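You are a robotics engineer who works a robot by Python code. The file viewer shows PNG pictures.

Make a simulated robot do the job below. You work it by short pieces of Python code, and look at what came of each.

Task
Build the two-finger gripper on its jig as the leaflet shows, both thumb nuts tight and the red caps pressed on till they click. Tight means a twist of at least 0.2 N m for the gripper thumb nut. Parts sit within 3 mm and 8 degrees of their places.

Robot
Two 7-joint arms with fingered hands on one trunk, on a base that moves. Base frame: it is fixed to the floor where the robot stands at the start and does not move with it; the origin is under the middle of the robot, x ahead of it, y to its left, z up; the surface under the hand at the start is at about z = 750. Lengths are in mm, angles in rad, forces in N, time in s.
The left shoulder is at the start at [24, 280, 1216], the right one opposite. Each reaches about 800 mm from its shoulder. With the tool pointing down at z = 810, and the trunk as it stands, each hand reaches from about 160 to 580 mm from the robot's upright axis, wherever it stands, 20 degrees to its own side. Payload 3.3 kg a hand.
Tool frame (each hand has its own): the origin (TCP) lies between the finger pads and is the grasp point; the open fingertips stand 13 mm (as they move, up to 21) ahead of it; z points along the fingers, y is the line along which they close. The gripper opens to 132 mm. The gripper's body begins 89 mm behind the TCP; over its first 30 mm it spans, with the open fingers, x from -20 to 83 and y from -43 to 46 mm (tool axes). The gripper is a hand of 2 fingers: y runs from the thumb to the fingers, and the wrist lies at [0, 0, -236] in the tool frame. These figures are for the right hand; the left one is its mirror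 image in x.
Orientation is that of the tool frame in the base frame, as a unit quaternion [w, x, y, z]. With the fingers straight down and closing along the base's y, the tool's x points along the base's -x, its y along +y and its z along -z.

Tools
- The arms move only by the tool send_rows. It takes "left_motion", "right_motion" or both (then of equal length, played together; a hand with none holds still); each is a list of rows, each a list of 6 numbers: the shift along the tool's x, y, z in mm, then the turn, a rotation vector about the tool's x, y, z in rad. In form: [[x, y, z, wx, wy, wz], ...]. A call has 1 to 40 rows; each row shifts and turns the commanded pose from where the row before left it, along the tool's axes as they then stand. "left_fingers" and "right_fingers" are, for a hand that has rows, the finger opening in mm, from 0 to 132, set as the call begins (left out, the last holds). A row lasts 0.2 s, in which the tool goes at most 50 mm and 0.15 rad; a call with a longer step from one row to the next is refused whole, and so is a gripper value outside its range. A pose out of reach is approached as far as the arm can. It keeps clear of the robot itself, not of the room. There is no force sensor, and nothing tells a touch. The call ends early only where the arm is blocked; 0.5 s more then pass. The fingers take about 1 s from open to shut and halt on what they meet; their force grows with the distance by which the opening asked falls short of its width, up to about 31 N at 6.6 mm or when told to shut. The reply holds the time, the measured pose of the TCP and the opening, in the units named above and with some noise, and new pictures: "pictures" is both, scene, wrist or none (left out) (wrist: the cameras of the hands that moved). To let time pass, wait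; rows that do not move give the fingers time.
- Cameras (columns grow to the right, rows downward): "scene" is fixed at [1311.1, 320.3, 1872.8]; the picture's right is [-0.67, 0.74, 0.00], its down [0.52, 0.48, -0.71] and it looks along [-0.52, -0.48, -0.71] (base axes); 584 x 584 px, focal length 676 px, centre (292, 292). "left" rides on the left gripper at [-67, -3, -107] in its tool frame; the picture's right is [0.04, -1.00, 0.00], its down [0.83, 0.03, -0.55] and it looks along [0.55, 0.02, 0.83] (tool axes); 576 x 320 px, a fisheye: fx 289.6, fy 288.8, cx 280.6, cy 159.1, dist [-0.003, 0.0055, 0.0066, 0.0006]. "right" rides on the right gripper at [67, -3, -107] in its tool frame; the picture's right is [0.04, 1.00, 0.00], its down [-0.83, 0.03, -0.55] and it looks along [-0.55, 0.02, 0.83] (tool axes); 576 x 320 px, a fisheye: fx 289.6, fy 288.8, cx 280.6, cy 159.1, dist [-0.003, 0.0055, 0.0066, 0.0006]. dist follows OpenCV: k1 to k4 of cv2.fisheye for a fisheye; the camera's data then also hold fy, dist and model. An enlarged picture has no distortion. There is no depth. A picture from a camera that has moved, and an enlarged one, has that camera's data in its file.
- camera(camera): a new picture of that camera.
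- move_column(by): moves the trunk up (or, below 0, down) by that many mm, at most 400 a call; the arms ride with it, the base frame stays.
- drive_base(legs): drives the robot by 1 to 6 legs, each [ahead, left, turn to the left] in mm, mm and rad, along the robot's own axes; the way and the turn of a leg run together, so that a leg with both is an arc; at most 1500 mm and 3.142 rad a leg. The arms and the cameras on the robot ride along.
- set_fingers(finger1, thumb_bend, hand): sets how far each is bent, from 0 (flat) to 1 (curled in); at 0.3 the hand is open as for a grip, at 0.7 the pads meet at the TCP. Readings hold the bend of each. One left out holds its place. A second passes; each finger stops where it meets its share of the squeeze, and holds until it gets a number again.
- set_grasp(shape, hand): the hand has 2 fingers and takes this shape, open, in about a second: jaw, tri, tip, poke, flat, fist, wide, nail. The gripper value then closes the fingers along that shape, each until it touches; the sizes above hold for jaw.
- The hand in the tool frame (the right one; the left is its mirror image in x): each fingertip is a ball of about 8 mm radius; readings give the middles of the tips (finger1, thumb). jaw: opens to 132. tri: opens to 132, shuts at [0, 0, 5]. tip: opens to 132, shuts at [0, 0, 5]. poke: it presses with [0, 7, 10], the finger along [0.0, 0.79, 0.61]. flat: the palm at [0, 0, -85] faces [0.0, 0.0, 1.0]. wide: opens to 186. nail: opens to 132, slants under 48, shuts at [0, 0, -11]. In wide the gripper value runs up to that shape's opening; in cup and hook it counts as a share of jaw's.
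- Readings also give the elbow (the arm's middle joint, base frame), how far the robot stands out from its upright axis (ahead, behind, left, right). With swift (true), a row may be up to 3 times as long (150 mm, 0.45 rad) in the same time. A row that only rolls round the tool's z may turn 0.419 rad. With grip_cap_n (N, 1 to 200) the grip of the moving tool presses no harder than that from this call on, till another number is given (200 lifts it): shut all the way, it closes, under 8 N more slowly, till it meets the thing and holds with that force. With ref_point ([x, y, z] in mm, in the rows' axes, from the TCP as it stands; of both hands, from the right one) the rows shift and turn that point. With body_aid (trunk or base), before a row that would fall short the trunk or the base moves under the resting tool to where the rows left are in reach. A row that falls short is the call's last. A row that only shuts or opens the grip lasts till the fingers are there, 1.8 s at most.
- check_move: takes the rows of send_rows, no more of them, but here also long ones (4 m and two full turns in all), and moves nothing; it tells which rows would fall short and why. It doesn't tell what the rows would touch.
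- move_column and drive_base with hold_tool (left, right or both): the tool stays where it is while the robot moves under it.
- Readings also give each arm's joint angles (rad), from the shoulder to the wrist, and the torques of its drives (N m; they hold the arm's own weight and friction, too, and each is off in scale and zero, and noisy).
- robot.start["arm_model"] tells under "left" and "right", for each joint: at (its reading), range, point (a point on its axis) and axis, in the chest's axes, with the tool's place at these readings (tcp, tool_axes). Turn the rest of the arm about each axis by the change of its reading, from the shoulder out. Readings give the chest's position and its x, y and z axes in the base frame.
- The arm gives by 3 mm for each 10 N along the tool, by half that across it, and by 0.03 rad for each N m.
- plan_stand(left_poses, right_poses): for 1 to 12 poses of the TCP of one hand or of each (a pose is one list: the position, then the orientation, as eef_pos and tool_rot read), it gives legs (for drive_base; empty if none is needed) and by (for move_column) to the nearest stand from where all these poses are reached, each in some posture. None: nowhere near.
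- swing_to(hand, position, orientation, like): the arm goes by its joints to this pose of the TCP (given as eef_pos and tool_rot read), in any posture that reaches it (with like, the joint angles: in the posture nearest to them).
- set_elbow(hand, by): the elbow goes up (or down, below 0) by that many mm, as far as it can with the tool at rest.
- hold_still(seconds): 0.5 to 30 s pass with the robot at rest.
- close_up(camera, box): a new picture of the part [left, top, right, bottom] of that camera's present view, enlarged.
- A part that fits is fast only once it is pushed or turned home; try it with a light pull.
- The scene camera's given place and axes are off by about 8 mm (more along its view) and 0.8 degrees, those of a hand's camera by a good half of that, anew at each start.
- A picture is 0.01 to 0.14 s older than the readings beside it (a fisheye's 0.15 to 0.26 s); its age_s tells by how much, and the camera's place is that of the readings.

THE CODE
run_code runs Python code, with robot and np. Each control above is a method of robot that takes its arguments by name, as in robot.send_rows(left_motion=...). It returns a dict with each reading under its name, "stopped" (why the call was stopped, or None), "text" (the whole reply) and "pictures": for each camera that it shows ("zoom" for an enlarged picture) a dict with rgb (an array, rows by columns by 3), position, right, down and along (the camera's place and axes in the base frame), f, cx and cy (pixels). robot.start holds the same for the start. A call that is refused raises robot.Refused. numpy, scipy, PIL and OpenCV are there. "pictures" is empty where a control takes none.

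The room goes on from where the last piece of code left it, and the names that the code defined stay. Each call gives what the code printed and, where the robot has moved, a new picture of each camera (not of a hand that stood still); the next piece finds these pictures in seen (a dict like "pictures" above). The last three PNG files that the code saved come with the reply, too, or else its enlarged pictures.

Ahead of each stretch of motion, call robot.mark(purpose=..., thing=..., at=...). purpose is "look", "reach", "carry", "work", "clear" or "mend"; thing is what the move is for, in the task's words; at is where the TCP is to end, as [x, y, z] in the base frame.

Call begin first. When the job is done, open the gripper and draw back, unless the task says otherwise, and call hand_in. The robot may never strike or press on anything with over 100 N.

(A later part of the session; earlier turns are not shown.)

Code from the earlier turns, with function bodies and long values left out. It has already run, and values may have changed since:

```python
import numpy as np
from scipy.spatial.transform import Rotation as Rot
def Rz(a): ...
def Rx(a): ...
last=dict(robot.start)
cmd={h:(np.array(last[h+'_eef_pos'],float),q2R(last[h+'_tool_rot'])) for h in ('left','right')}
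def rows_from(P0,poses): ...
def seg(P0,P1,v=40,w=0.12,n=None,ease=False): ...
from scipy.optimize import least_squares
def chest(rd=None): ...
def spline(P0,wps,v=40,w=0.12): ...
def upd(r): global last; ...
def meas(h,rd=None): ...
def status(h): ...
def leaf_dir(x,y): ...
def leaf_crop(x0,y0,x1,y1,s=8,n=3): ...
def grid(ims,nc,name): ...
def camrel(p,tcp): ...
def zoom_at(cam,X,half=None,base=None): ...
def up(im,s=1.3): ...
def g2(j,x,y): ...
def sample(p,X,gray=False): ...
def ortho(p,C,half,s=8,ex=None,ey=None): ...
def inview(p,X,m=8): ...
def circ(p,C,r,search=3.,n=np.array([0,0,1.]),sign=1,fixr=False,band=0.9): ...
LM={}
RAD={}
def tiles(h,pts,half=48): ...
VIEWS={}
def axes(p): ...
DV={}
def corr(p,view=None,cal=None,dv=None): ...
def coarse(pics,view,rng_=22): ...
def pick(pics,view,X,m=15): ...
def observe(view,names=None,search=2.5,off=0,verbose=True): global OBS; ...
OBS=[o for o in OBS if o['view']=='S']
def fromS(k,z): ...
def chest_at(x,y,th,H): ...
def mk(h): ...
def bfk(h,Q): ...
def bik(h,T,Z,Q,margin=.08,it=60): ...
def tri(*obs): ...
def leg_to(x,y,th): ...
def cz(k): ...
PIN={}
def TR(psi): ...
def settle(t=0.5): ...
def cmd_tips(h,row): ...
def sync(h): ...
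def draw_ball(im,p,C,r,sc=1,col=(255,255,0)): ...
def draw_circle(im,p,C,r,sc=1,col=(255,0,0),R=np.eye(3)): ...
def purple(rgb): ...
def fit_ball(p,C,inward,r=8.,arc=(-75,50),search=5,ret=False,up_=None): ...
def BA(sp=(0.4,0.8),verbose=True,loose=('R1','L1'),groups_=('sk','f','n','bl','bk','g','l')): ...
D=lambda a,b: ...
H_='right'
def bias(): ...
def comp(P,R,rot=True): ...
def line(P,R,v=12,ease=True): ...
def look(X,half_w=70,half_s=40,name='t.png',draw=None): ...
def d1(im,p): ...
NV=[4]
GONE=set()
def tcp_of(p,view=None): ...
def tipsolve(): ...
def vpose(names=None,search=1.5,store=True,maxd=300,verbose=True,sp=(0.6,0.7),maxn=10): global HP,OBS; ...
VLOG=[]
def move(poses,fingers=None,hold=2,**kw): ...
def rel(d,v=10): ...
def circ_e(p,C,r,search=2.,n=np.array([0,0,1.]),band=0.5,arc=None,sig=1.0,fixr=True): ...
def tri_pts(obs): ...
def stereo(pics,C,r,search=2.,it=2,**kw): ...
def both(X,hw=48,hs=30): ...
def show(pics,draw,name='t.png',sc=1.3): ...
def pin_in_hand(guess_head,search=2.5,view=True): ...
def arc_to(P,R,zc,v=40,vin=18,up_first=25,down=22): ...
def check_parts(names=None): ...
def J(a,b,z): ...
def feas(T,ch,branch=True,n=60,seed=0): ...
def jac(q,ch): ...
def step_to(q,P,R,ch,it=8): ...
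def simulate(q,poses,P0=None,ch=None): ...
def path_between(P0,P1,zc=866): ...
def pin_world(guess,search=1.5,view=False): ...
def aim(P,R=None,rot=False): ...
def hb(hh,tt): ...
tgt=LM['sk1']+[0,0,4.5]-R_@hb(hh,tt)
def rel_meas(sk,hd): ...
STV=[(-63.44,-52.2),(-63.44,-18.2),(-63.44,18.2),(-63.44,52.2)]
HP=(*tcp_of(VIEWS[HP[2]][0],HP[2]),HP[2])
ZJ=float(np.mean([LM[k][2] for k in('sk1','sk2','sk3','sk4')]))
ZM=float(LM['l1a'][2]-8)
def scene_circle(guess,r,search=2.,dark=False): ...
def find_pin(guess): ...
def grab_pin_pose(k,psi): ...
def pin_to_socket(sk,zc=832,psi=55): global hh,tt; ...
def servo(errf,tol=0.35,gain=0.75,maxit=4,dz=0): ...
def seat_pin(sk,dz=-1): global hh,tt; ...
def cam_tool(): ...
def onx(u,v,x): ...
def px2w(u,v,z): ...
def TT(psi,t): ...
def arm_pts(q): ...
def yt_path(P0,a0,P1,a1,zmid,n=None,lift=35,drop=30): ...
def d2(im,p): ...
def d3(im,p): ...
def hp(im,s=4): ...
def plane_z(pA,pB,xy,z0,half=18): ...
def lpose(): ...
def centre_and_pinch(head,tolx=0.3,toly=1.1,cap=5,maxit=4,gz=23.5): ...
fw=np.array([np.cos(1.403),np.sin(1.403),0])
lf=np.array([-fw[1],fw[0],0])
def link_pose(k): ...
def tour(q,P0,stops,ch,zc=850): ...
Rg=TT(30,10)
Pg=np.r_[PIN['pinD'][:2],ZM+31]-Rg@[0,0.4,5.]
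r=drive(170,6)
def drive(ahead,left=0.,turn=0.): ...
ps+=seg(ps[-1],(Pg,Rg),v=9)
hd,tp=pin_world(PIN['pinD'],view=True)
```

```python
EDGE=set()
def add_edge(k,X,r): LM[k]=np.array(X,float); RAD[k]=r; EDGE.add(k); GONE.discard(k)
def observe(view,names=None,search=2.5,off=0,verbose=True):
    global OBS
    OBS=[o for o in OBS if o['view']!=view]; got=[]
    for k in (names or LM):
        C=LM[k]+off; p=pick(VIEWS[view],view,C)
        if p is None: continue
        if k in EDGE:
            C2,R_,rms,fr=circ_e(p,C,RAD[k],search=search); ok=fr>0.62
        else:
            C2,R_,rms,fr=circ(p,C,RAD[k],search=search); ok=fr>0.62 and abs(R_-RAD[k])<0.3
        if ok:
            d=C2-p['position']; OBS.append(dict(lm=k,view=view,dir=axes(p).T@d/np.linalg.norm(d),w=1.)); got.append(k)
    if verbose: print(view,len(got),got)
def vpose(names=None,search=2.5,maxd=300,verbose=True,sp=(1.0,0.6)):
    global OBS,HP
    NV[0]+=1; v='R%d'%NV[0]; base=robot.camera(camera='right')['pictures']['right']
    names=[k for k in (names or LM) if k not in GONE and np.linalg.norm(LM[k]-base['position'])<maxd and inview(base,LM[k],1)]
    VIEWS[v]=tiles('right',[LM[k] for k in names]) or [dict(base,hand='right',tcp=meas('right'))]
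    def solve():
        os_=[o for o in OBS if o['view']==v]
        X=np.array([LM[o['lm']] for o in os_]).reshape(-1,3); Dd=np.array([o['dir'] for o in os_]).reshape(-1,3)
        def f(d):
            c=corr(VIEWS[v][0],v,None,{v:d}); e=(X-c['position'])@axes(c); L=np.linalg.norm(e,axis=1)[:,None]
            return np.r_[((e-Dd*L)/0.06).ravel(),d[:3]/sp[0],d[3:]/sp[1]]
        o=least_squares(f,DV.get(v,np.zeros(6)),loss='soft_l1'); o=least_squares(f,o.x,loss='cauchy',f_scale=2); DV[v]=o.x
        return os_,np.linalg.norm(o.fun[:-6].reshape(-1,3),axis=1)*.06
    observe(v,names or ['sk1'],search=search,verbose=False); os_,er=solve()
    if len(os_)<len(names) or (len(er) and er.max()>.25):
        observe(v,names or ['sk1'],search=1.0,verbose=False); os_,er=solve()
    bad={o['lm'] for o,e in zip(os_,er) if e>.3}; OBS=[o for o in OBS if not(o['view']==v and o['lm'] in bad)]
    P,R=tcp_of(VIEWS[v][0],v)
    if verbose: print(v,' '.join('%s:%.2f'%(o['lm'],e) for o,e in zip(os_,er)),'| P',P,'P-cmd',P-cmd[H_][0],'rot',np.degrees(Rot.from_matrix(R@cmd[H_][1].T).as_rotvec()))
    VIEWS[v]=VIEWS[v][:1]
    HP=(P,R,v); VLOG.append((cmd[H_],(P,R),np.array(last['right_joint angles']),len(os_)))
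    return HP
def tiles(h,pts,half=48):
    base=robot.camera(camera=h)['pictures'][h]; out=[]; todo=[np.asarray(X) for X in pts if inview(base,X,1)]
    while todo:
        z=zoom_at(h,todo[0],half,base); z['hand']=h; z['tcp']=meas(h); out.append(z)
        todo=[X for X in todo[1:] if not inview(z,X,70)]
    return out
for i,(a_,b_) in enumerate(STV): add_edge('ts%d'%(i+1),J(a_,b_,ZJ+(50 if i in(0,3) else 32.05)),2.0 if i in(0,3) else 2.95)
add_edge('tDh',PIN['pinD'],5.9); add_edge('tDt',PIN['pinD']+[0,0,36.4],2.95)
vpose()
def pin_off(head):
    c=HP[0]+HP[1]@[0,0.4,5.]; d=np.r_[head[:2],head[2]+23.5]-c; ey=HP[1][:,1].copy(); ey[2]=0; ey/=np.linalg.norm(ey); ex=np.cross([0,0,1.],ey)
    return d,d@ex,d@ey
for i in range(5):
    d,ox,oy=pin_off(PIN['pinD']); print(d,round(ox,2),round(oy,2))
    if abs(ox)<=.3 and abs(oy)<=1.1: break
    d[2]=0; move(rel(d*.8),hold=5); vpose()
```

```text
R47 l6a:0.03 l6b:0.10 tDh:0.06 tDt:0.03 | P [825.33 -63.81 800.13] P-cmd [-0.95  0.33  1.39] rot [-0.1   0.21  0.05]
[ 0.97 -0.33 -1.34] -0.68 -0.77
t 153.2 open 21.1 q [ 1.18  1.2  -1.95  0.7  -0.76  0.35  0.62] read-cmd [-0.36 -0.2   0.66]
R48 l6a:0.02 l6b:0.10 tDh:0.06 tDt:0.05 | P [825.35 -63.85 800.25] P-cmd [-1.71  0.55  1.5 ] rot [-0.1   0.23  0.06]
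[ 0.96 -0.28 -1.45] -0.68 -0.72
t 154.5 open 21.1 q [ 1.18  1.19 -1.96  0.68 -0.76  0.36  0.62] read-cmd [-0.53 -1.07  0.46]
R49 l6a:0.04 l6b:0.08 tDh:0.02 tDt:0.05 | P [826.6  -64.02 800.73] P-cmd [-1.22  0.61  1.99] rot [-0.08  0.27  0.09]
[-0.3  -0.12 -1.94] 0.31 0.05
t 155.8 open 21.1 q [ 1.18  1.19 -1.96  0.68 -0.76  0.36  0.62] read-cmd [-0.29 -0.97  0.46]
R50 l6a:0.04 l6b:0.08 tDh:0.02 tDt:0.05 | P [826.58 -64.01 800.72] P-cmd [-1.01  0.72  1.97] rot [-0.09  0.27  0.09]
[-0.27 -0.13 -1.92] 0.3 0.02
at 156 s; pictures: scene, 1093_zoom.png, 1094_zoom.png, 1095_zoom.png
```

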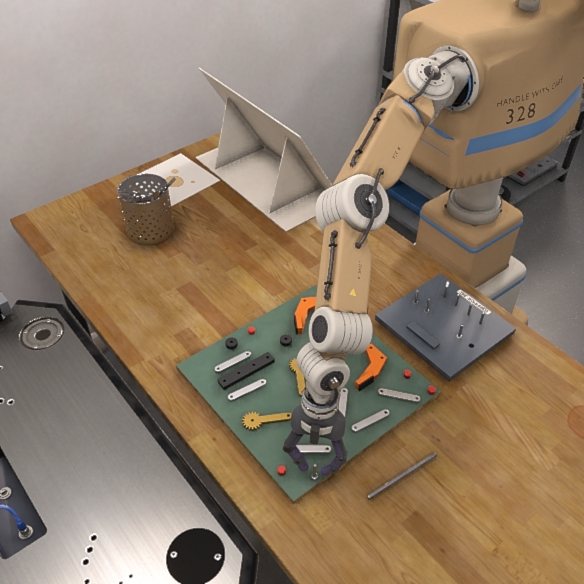

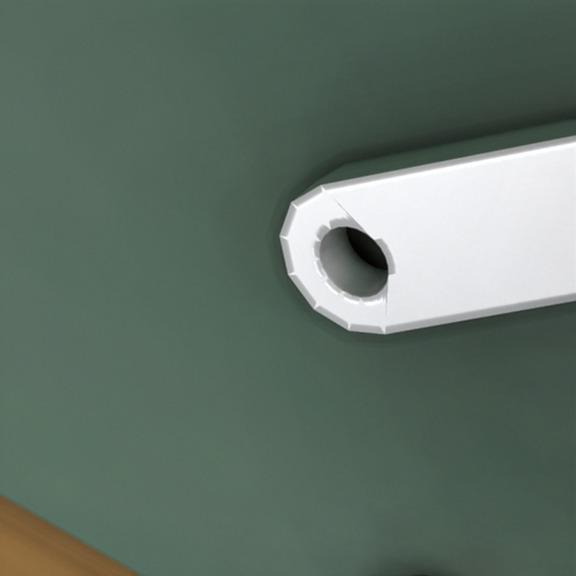

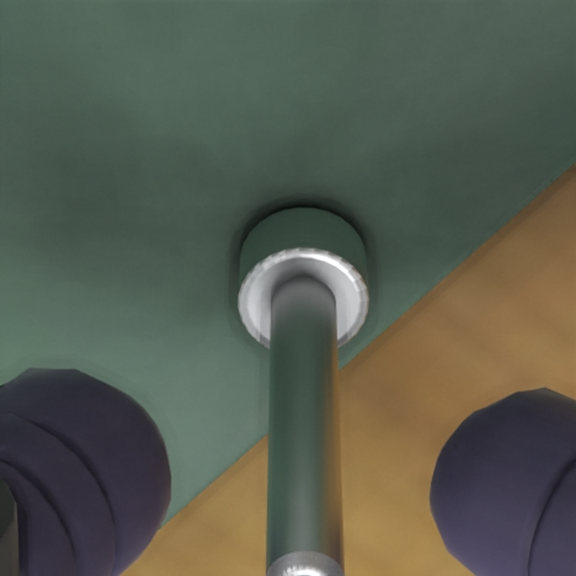

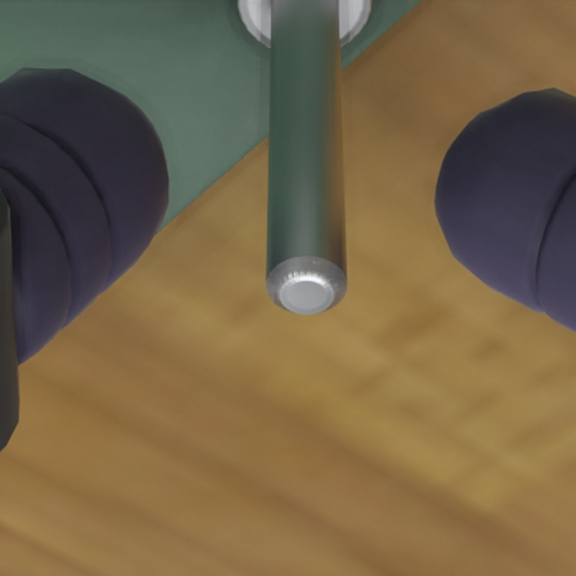

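```python
GONE|={'tDh','tDt'}
P_,R_=HP[0],HP[1]
move([cmd[H_]],fingers=0,hold=9,grip_cap_n=5); vpose()
HP=(P_,R_,HP[2]) if np.linalg.norm(HP[0]-P_)>0.6 else HP
hh,tt=pin_in_hand(PIN['pinD'],search=2.); print(pin_off(HP[0]+HP[1]@(hh+(tt-hh)*.65)))
assert abs(pin_off(HP[0]+HP[1]@(hh+(tt-hh)*.65))[1])<0.8
cmd[H_]=(cmd[H_][0]+[-0.9,0.5,1.2],cmd[H_][1])
R_=TT(45,10); tgt=LM['sk4']+[0,0,4.5]-R_@hb(hh,tt)
robot.mark(purpose='carry',thing='pin',at=[float(x) for x in tgt-[0,0,11]])
move(arc_to(tgt,R_,838,v=27,vin=9,up_first=12,down=12),hold=7); vpose()
hh,tt=pin_in_hand(HP[0]+HP[1]@hh,search=2.)
print('head bottom - socket',HP[0]+HP[1]@hb(hh,tt)-LM['sk4'])
```

```text
t 158.8 open 1.8 q [ 1.18  1.19 -1.96  0.69 -0.76  0.35  0.62] read-cmd [-0.69 -0.77  1.06]
R51 l6a:0.03 l6b:0.03 | P [825.95 -63.99 800.48] P-cmd [-1.64  0.74  1.73] rot [-0.05  0.22  0.14]
head [826.   -63.45 770.48] 0.03 [0.64, 0.71] tip [825.55 -62.98 806.87] 0.02 [0.69, 0.76] axis [-0.44  0.47 36.39] | in hand [ 5.33  0.74 29.76] [-0.67  1.41 -6.13]
(array([-1.4 ,  0.09, 21.85]), np.float64(1.164667337684481), np.float64(0.7748358176741678))
Traceback (most recent call last):
  File "code89", line 7, in <module>
    assert abs(pin_off(HP[0]+HP[1]@(hh+(tt-hh)*.65))[1])<0.8
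           ^^^^^^^^^^^^^^^^^^^^^^^^^^^^^^^^^^^^^^^^^^^^^^^^^
AssertionError
at 159 s; pictures: scene, right, t.png
```

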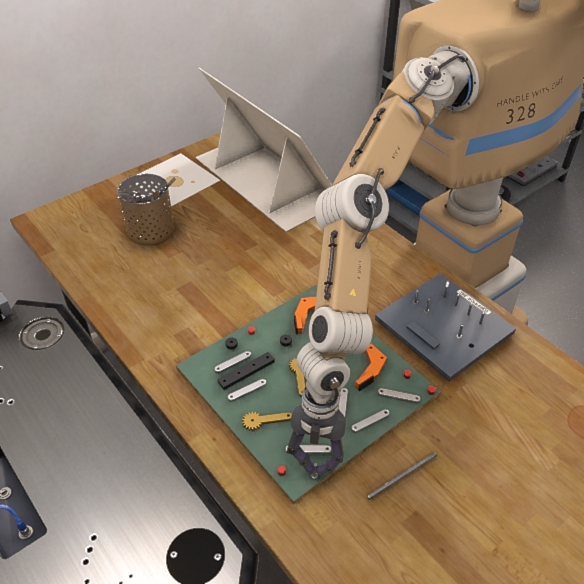

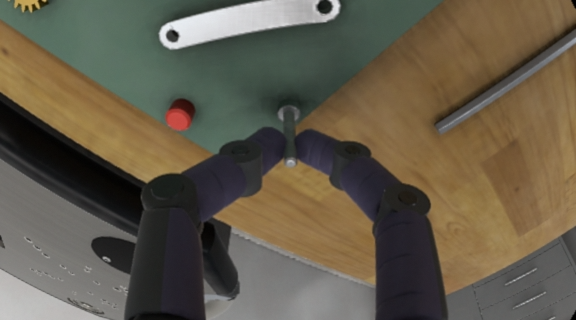

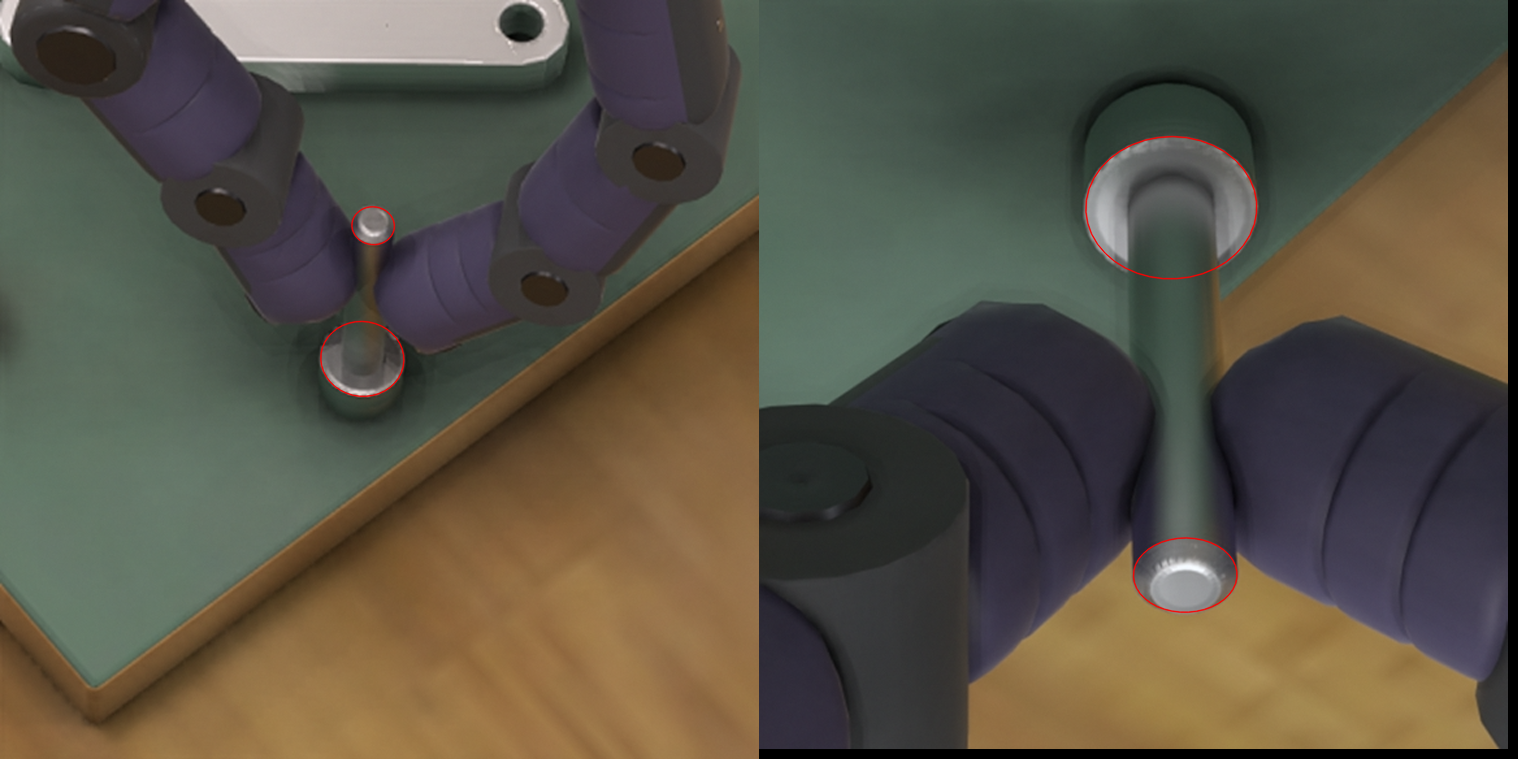

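```python
HP=(*tcp_of(VIEWS[HP[2]][0],HP[2]),HP[2])
def xoff(hh,tt):
    u=(tt-hh)/np.linalg.norm(tt-hh); c=np.array([0,0,5.]); n=np.cross([0,1.,0],u); n/=np.linalg.norm(n); return round(float((hh-c)@n*np.sign(n[0])),2)
hh,tt=pin_in_hand(PIN['pinD'],search=2.,view=False); print('x off',xoff(hh,tt))
robot.mark(purpose='carry',thing='pin',at=[374.,-18.,799.])
move(rel([0,0,22],v=7),hold=6); vpose()
hh,tt=pin_in_hand(HP[0]+HP[1]@hh,search=2.); print('x off',xoff(hh,tt))
```

```text
head [825.99 -63.44 770.47] 0.01 [0.65, 0.69] tip [825.55 -62.98 806.88] 0.02 [0.69, 0.78] axis [-0.43  0.45 36.4 ] | in hand [ 4.8   0.43 29.62] [-1.25  1.08 -6.28]
x off 0.64
t 160.9 open 1.8 q [ 1.27  1.25 -1.95  0.76 -0.84  0.3   0.58] read-cmd [0.81 0.43 0.36]
R52 l6b:0.01 | P [826.49 -63.38 822.7 ] P-cmd [-1.1   1.35  1.96] rot [-0.18  0.28  0.06]
head [826.37 -62.99 792.58] 0.01 [0.74, 0.82] tip [826.08 -62.32 828.99] 0.01 [0.61, 0.79] axis [-0.29  0.67 36.4 ] | in hand [ 4.96  0.4  29.71] [-1.23  1.11 -6.16]
x off 0.69
at 161 s; pictures: scene, right, t.png
```

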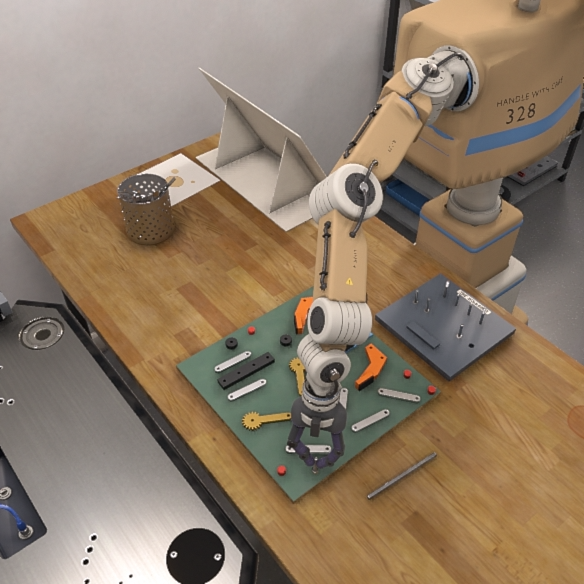

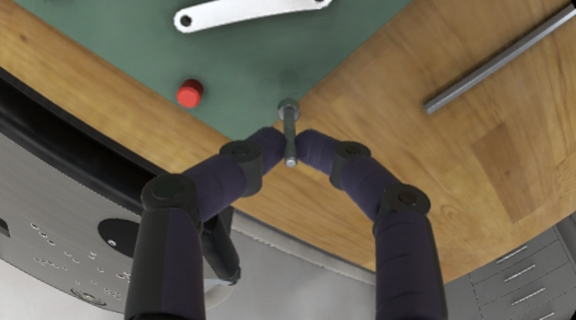

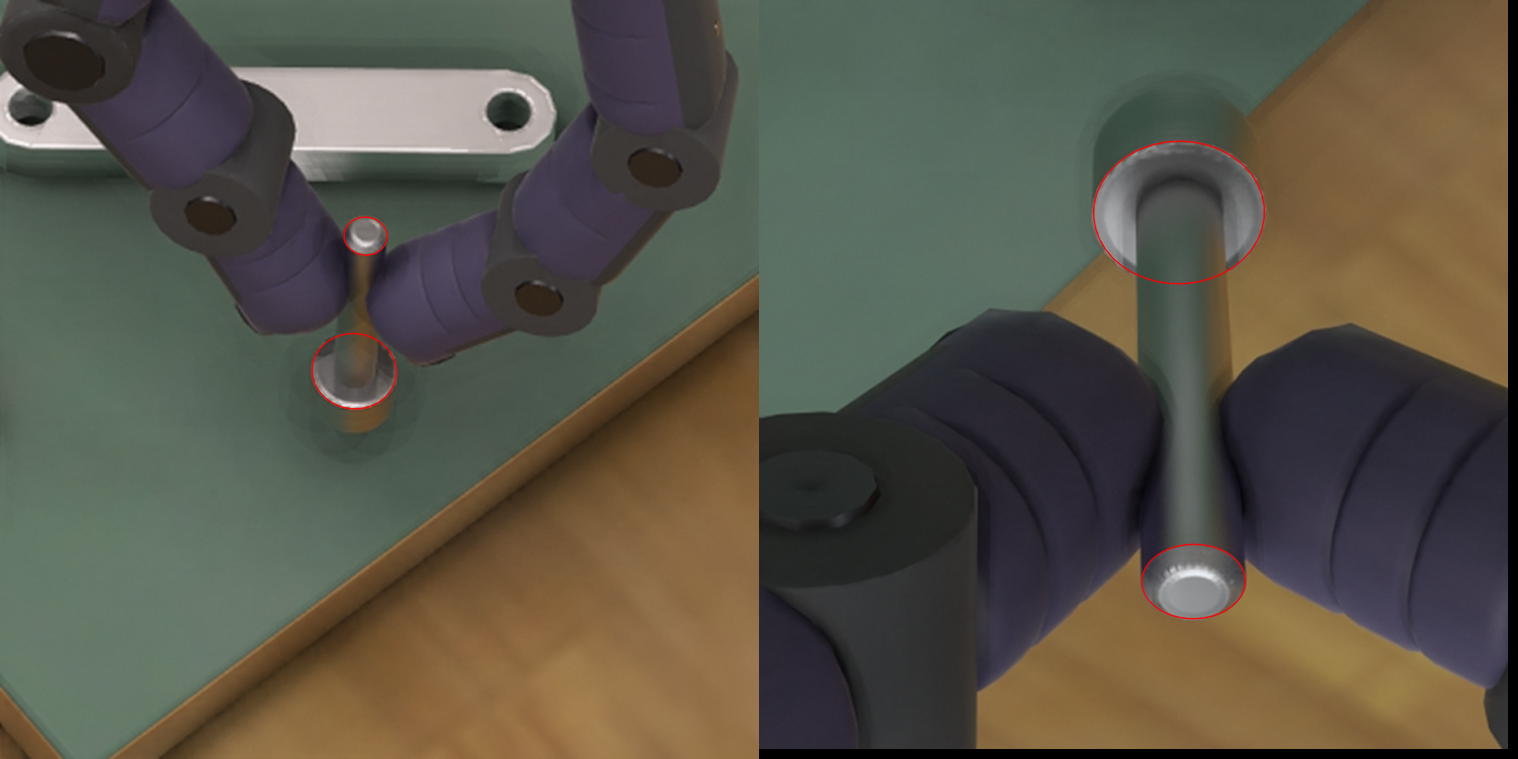

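```python
cmd[H_]=(cmd[H_][0]+[-0.9,0.6,1.2],cmd[H_][1])
move(spline(cmd[H_],[([790,-62,829],TT(31,10)),([610,-48,829],TT(38,10))],v=25),hold=4); vpose()
hh,tt=pin_in_hand(HP[0]+HP[1]@hh,search=2.,view=False); xo=xoff(hh,tt); print('x off',xo)
if abs(xo)<1.0:
    R_=TT(45,10); tgt=LM['sk4']+[0,0,4.5]-R_@hb(hh,tt)
    ps=spline(cmd[H_],[(np.r_[tgt[:2]+[35,-4],829],R_),(np.r_[tgt[:2],820],R_)],v=25); ps+=seg(ps[-1],(tgt,R_),v=6)
    move(ps,hold=7); vpose()
    hh,tt=pin_in_hand(HP[0]+HP[1]@hh,search=2.)
    print('x off',xoff(hh,tt),'head bottom - socket',HP[0]+HP[1]@hb(hh,tt)-LM['sk4'])
```

```text
t 164.4 open 2.5 q [ 1.25  1.45 -1.79  1.92 -0.99 -0.38  1.13] read-cmd [ 1.7 -0.7 -3.4]
R53 l5a:0.09 l5b:0.07 gA2:0.02 l3a:0.07 l3b:0.04 l4a:0.09 l4b:0.03 gB2:0.06 | P [610.73 -48.47 827.7 ] P-cmd [ 0.73 -0.47 -1.3 ] rot [-0.36  0.08  0.  ]
head [610.55 -48.74 797.77] 0.16 [0.69, 0.62] tip [609.92 -48.02 833.95] 0.04 [0.74, 0.78] axis [-0.63  0.72 36.18] | in hand [ 5.36  0.01 29.44] [-0.7   0.82 -6.23]
x off 1.19
at 164 s; pictures: scene, right, 1131_zoom.png, 1132_zoom.png, 1134_zoom.png
```

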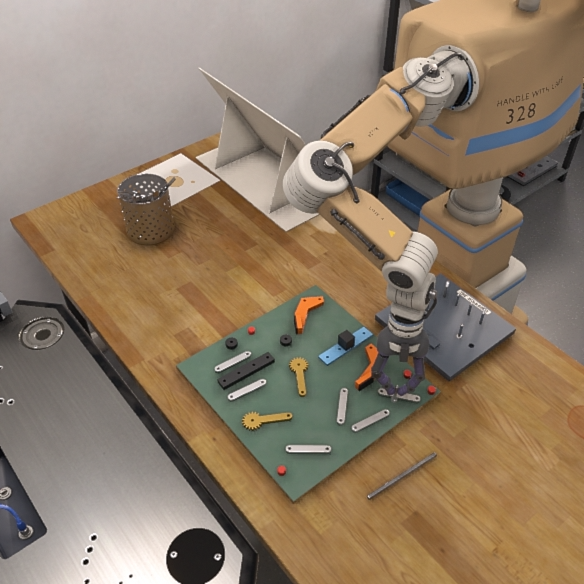

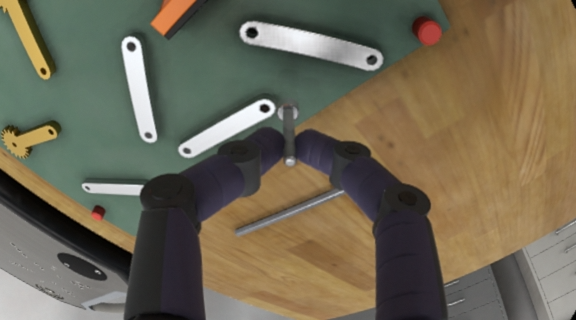

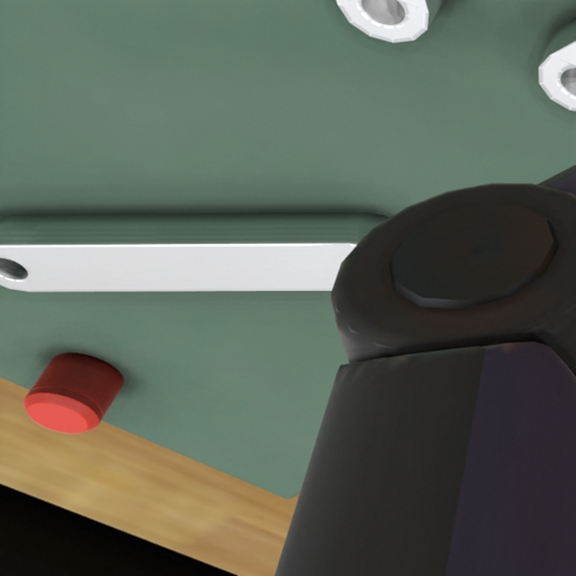

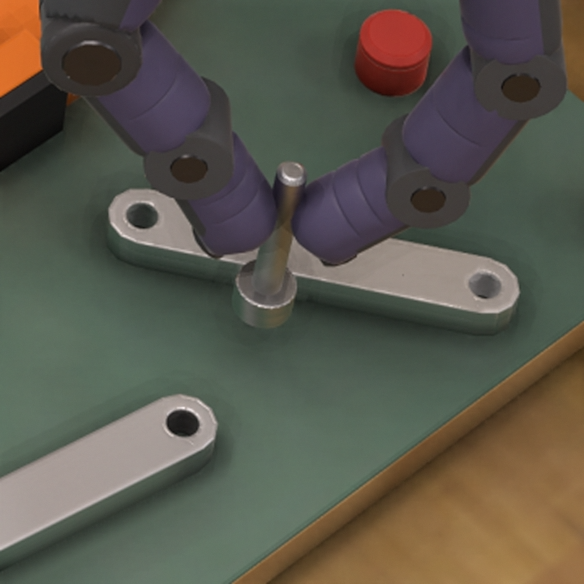

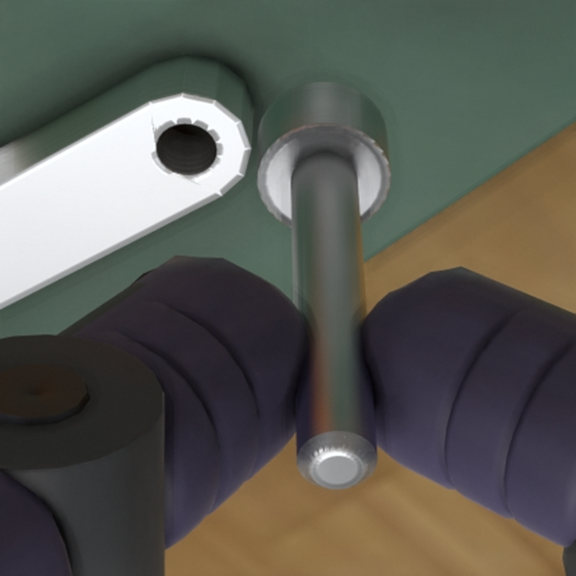

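```python
import inspect
r=robot.camera(camera='right')
print(r.keys())
vpose()
print(HP[0], cmd[H_][0] if isinstance(cmd[H_],(list,tuple)) else cmd[H_])
hh,tt=pin_in_hand(HP[0]+HP[1]@hh); print(hh,tt,xoff(hh,tt))
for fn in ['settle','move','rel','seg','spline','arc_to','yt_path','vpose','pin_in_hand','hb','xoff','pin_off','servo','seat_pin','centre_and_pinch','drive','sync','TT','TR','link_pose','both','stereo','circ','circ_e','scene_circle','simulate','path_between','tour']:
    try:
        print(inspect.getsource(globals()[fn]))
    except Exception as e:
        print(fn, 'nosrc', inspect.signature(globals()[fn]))
```

```text
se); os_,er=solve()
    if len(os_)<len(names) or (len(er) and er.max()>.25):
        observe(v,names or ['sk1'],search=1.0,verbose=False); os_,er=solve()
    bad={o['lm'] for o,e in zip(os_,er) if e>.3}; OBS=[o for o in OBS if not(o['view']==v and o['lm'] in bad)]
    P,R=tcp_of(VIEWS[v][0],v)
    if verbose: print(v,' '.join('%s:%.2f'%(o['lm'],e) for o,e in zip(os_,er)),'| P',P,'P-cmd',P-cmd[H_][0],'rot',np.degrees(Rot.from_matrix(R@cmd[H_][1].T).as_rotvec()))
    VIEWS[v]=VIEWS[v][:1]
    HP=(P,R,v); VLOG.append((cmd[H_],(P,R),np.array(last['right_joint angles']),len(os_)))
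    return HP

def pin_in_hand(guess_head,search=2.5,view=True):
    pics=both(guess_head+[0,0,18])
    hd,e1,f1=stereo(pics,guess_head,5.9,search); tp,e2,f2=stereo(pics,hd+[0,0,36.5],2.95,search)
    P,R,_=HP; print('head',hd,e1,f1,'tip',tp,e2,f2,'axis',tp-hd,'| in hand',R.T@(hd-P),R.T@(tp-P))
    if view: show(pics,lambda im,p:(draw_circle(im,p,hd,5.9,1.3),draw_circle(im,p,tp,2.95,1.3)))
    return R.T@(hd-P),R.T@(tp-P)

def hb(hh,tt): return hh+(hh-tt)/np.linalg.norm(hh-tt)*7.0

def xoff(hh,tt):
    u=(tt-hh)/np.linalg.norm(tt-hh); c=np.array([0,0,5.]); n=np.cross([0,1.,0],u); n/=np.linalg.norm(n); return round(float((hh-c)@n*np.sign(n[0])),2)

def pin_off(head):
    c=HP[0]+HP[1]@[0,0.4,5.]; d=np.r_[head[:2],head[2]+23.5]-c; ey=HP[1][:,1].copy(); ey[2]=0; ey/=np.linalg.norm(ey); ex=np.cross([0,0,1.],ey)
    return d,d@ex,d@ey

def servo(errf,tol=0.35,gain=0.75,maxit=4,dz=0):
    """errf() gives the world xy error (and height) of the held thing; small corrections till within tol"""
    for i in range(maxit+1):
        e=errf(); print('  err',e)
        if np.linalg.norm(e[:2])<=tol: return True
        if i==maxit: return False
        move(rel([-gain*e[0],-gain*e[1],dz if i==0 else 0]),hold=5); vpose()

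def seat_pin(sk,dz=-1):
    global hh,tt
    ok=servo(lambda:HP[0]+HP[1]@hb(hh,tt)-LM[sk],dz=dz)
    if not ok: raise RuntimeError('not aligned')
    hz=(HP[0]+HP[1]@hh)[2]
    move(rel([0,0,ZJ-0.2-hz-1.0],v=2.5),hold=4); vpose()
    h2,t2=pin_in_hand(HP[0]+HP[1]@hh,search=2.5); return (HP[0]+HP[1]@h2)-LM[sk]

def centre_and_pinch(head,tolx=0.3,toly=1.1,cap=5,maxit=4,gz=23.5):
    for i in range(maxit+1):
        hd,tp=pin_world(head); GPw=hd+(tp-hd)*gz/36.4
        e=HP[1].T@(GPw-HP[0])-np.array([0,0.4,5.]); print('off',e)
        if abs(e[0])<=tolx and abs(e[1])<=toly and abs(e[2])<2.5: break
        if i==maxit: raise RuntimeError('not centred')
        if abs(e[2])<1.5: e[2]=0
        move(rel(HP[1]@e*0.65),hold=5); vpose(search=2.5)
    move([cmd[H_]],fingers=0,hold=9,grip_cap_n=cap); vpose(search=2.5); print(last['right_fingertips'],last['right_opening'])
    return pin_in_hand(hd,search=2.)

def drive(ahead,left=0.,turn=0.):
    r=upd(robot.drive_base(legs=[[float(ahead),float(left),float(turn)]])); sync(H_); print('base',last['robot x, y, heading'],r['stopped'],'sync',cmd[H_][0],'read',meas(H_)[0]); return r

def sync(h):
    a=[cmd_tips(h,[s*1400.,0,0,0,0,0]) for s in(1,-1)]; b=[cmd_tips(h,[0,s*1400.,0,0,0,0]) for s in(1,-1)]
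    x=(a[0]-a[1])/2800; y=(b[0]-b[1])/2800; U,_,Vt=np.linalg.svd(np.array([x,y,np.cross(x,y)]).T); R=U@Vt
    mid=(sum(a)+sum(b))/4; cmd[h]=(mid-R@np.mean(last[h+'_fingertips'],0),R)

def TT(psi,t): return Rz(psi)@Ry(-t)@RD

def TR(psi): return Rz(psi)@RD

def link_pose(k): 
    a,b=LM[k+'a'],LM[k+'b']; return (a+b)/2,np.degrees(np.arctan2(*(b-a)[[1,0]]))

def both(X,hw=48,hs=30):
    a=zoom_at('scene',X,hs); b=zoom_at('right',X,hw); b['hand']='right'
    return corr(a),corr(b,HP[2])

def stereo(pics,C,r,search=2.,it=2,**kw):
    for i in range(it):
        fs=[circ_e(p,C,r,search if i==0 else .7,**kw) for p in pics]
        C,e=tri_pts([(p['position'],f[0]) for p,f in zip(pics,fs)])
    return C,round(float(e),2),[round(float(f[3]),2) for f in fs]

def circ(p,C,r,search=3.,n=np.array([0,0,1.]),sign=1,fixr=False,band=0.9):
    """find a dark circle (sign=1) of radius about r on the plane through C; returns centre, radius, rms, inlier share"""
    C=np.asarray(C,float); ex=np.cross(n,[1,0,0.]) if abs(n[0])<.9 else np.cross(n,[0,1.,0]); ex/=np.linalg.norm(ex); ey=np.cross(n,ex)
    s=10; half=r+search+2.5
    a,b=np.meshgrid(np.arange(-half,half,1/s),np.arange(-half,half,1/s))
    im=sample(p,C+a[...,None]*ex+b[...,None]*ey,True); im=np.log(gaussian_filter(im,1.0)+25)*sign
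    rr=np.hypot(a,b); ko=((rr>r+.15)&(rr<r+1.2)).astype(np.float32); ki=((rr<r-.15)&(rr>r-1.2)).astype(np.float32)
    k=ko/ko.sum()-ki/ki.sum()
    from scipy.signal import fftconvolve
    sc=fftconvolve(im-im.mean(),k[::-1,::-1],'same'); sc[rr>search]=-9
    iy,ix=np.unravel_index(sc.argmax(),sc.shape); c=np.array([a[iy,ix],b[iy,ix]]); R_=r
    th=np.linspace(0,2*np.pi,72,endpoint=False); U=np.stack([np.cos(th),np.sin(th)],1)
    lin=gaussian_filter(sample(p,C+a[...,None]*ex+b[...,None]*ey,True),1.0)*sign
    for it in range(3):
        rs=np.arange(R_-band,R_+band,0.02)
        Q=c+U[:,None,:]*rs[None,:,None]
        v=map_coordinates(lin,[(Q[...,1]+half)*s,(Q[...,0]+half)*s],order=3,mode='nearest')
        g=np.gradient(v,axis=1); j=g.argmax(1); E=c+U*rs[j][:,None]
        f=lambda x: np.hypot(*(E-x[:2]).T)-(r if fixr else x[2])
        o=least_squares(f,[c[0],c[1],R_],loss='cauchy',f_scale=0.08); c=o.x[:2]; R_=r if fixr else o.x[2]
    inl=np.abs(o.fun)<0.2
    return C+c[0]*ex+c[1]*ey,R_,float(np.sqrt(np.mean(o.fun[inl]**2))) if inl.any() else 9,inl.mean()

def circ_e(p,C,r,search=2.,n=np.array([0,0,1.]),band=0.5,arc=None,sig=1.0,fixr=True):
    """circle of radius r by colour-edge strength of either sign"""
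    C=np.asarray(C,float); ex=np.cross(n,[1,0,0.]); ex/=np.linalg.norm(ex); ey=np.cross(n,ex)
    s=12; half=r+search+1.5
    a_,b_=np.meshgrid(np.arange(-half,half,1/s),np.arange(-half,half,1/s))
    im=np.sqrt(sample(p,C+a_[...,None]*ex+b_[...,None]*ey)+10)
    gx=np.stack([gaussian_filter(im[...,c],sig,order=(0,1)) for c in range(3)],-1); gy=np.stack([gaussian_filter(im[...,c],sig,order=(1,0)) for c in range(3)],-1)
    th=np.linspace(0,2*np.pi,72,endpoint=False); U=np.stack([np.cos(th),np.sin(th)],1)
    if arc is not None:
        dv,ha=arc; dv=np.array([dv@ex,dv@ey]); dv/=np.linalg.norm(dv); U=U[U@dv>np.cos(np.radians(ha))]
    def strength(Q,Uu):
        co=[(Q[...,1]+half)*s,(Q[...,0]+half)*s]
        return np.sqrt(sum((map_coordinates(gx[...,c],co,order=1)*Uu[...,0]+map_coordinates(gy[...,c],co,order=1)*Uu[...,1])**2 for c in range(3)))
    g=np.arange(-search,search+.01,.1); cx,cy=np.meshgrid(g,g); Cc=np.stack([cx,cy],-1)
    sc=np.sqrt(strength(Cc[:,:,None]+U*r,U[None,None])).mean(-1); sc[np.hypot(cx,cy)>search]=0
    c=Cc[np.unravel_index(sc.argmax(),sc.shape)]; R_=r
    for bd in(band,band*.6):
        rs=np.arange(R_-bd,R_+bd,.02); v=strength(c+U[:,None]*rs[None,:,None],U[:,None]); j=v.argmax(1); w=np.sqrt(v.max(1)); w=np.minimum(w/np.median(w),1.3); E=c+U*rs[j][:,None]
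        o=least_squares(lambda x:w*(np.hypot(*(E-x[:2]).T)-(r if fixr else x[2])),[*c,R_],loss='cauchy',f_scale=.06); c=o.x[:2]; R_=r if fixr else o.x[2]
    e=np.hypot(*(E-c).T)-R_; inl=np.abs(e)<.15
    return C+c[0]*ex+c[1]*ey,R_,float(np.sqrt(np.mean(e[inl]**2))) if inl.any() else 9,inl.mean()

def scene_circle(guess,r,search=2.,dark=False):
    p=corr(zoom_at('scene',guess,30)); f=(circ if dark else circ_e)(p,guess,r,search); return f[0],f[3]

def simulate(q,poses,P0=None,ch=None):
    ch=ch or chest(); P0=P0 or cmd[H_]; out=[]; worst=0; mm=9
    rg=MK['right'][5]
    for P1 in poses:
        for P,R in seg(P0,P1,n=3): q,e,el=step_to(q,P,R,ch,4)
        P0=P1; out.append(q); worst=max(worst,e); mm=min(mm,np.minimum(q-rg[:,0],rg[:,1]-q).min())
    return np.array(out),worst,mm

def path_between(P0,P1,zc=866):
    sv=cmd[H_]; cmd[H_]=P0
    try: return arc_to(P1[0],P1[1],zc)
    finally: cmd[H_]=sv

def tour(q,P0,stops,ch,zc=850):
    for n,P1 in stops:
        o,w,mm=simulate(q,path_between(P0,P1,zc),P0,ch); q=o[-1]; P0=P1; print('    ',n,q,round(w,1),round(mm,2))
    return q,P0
at 164 s; pictures: t.png
```

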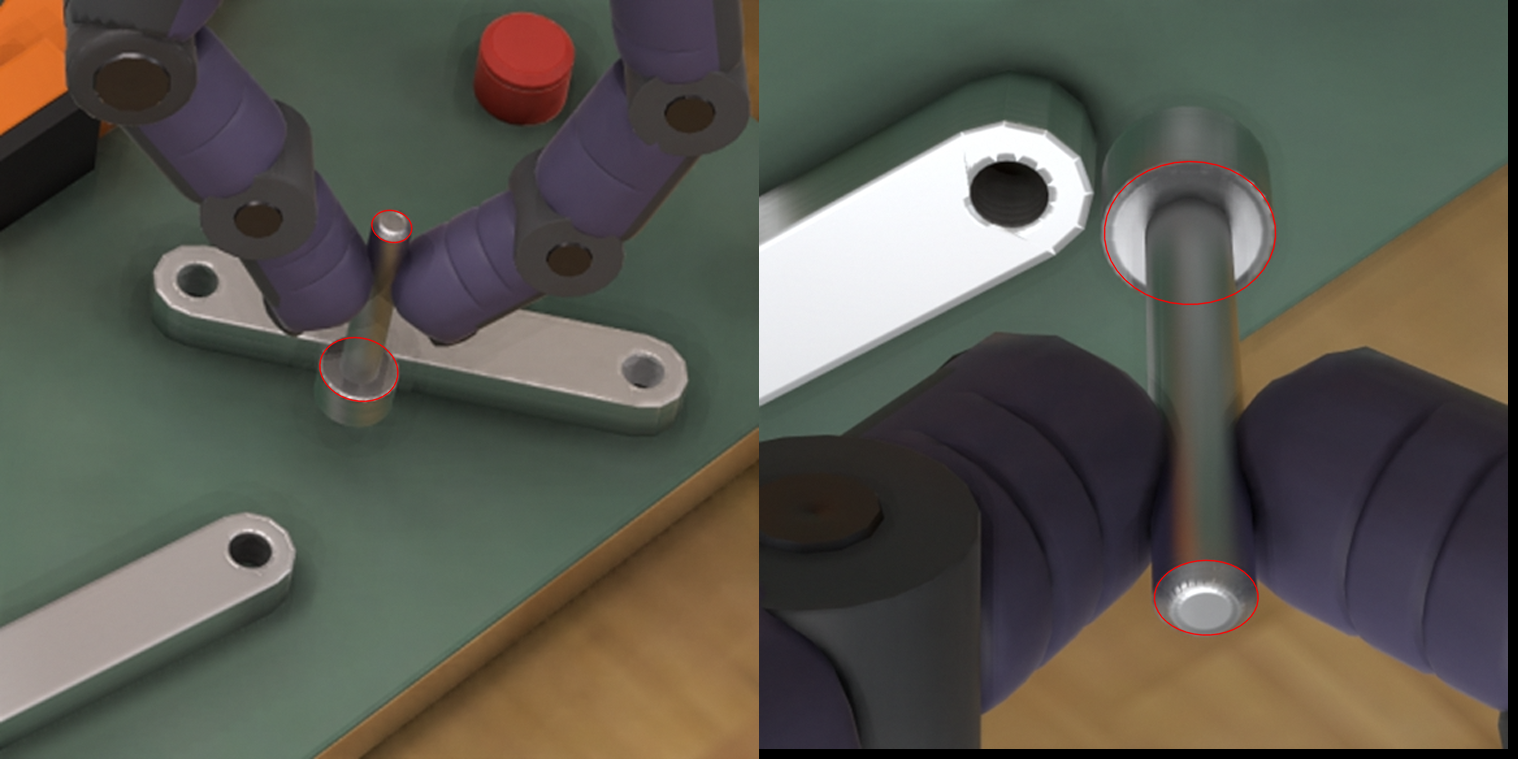

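```python
print(HP[0],cmd[H_][0],hh,tt,xoff(hh,tt))
```

```text
[610.73 -48.47 827.69] [610. -48. 829.] [ 5.33  0.03 29.42] [-0.71  0.9  -6.23] 1.18
at 164 s; pictures: none, as the robot has not moved
```

```python
robot.mark(purpose='carry',thing='pin',at=[float(x) for x in LM['sk4']+[0,0,24]])
settle(0.6); vpose(); hh,tt=pin_in_hand(HP[0]+HP[1]@hh); print(xoff(hh,tt), last['right_fingertips'], last['right_opening'])
```

```text
R55 l5a:0.11 l5b:0.12 gA2:0.02 l3a:0.04 l3b:0.08 l4a:0.04 l4b:0.12 gB2:0.06 | P [610.22 -48.22 827.07] P-cmd [ 0.22 -0.22 -1.93] rot [-0.04 -0.08  0.04]
head [610.16 -48.32 796.94] 0.14 [0.64, 0.74] tip [609.4  -47.64 833.23] 0.09 [0.68, 0.78] axis [-0.76  0.68 36.3 ] | in hand [ 5.36 -0.   29.66] [-0.79  0.95 -6.12]
1.1 [[0.6, 9.9, 5.6], [-0.3, -9.3, 5.2]] 2.5
at 165 s; pictures: scene, t.png
```

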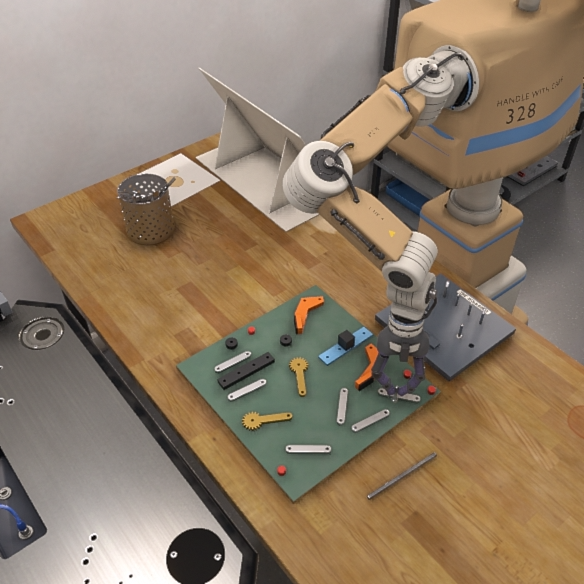

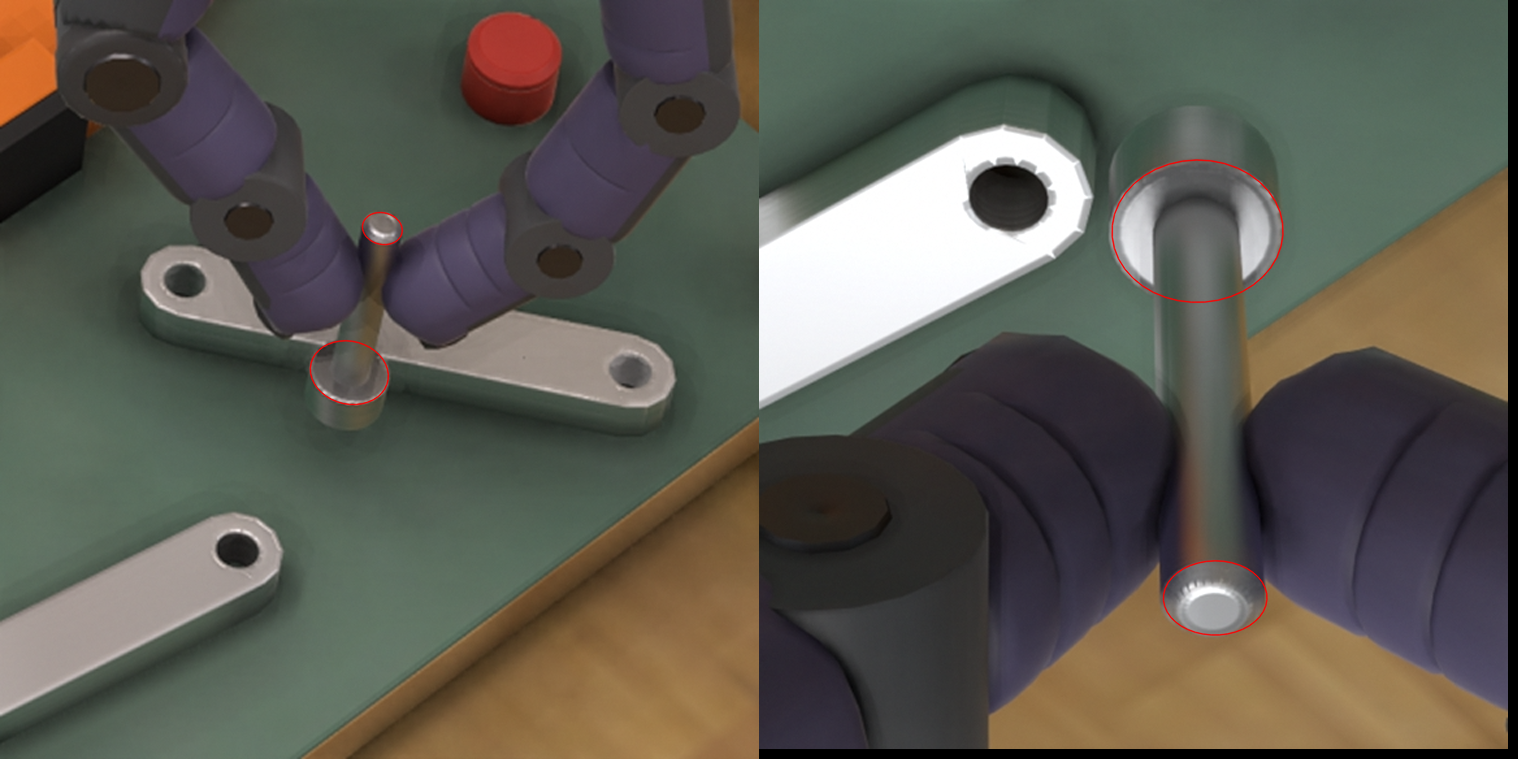

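```python
R_=TT(45,10); tgt=LM['sk4']+[0,0,4.5]-R_@hb(hh,tt); print(tgt)
robot.mark(purpose='carry',thing='pin',at=[float(x) for x in tgt-[0,0,11]])
p0=cmd[H_][0]
w=[(p0+[-20,2,0],TT(38.5,10)),(np.r_[tgt[:2]+[25,-3],827],TT(44.5,10)),(np.r_[tgt[:2]+[2,0],818],R_),(tgt,R_)]
path=spline(cmd[H_],w,v=24)
path=path[:-1]+seg(path[-2],path[-1],v=7)
print(len(path),[np.round(p,0) for p,R in path])
move(path,hold=7); vpose(); hh,tt=pin_in_hand(HP[0]+HP[1]@hh); print(xoff(hh,tt), HP[0]+HP[1]@hb(hh,tt)-LM['sk4'])
```

```text
[374.06 -18.29 812.55]
13 [array([588., -46., 829.]), array([566., -43., 829.]), array([544., -41., 829.]), array([521., -38., 829.]), array([499., -35., 829.]), array([477., -32., 828.]), array([455., -29., 828.]), array([433., -26., 828.]), array([412., -23., 827.]), array([390., -20., 826.]), array([385., -19., 821.]), array([379., -19., 817.]), array([374., -18., 813.])]
t 169.0 open 2.5 q [ 1.41  0.6  -2.12  2.22 -1.23 -0.64  2.23] read-cmd [ 0.64 -0.31 -0.55]
R56 fB1:0.03 l5b:0.02 ts4:0.02 | P [373.54 -18.37 811.79] P-cmd [-0.52 -0.09 -0.76] rot [-0.02  0.26 -0.14]
head [372.99 -18.74 781.91] 0.07 [0.69, 0.79] tip [372.34 -18.29 818.22] 0.02 [0.68, 0.86] axis [-0.66  0.45 36.31] | in hand [ 5.72  0.04 29.33] [-0.32  0.93 -6.47]
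1.6 [-1.01 -0.34  4.  ]
at 169 s; pictures: scene, right, t.png
```

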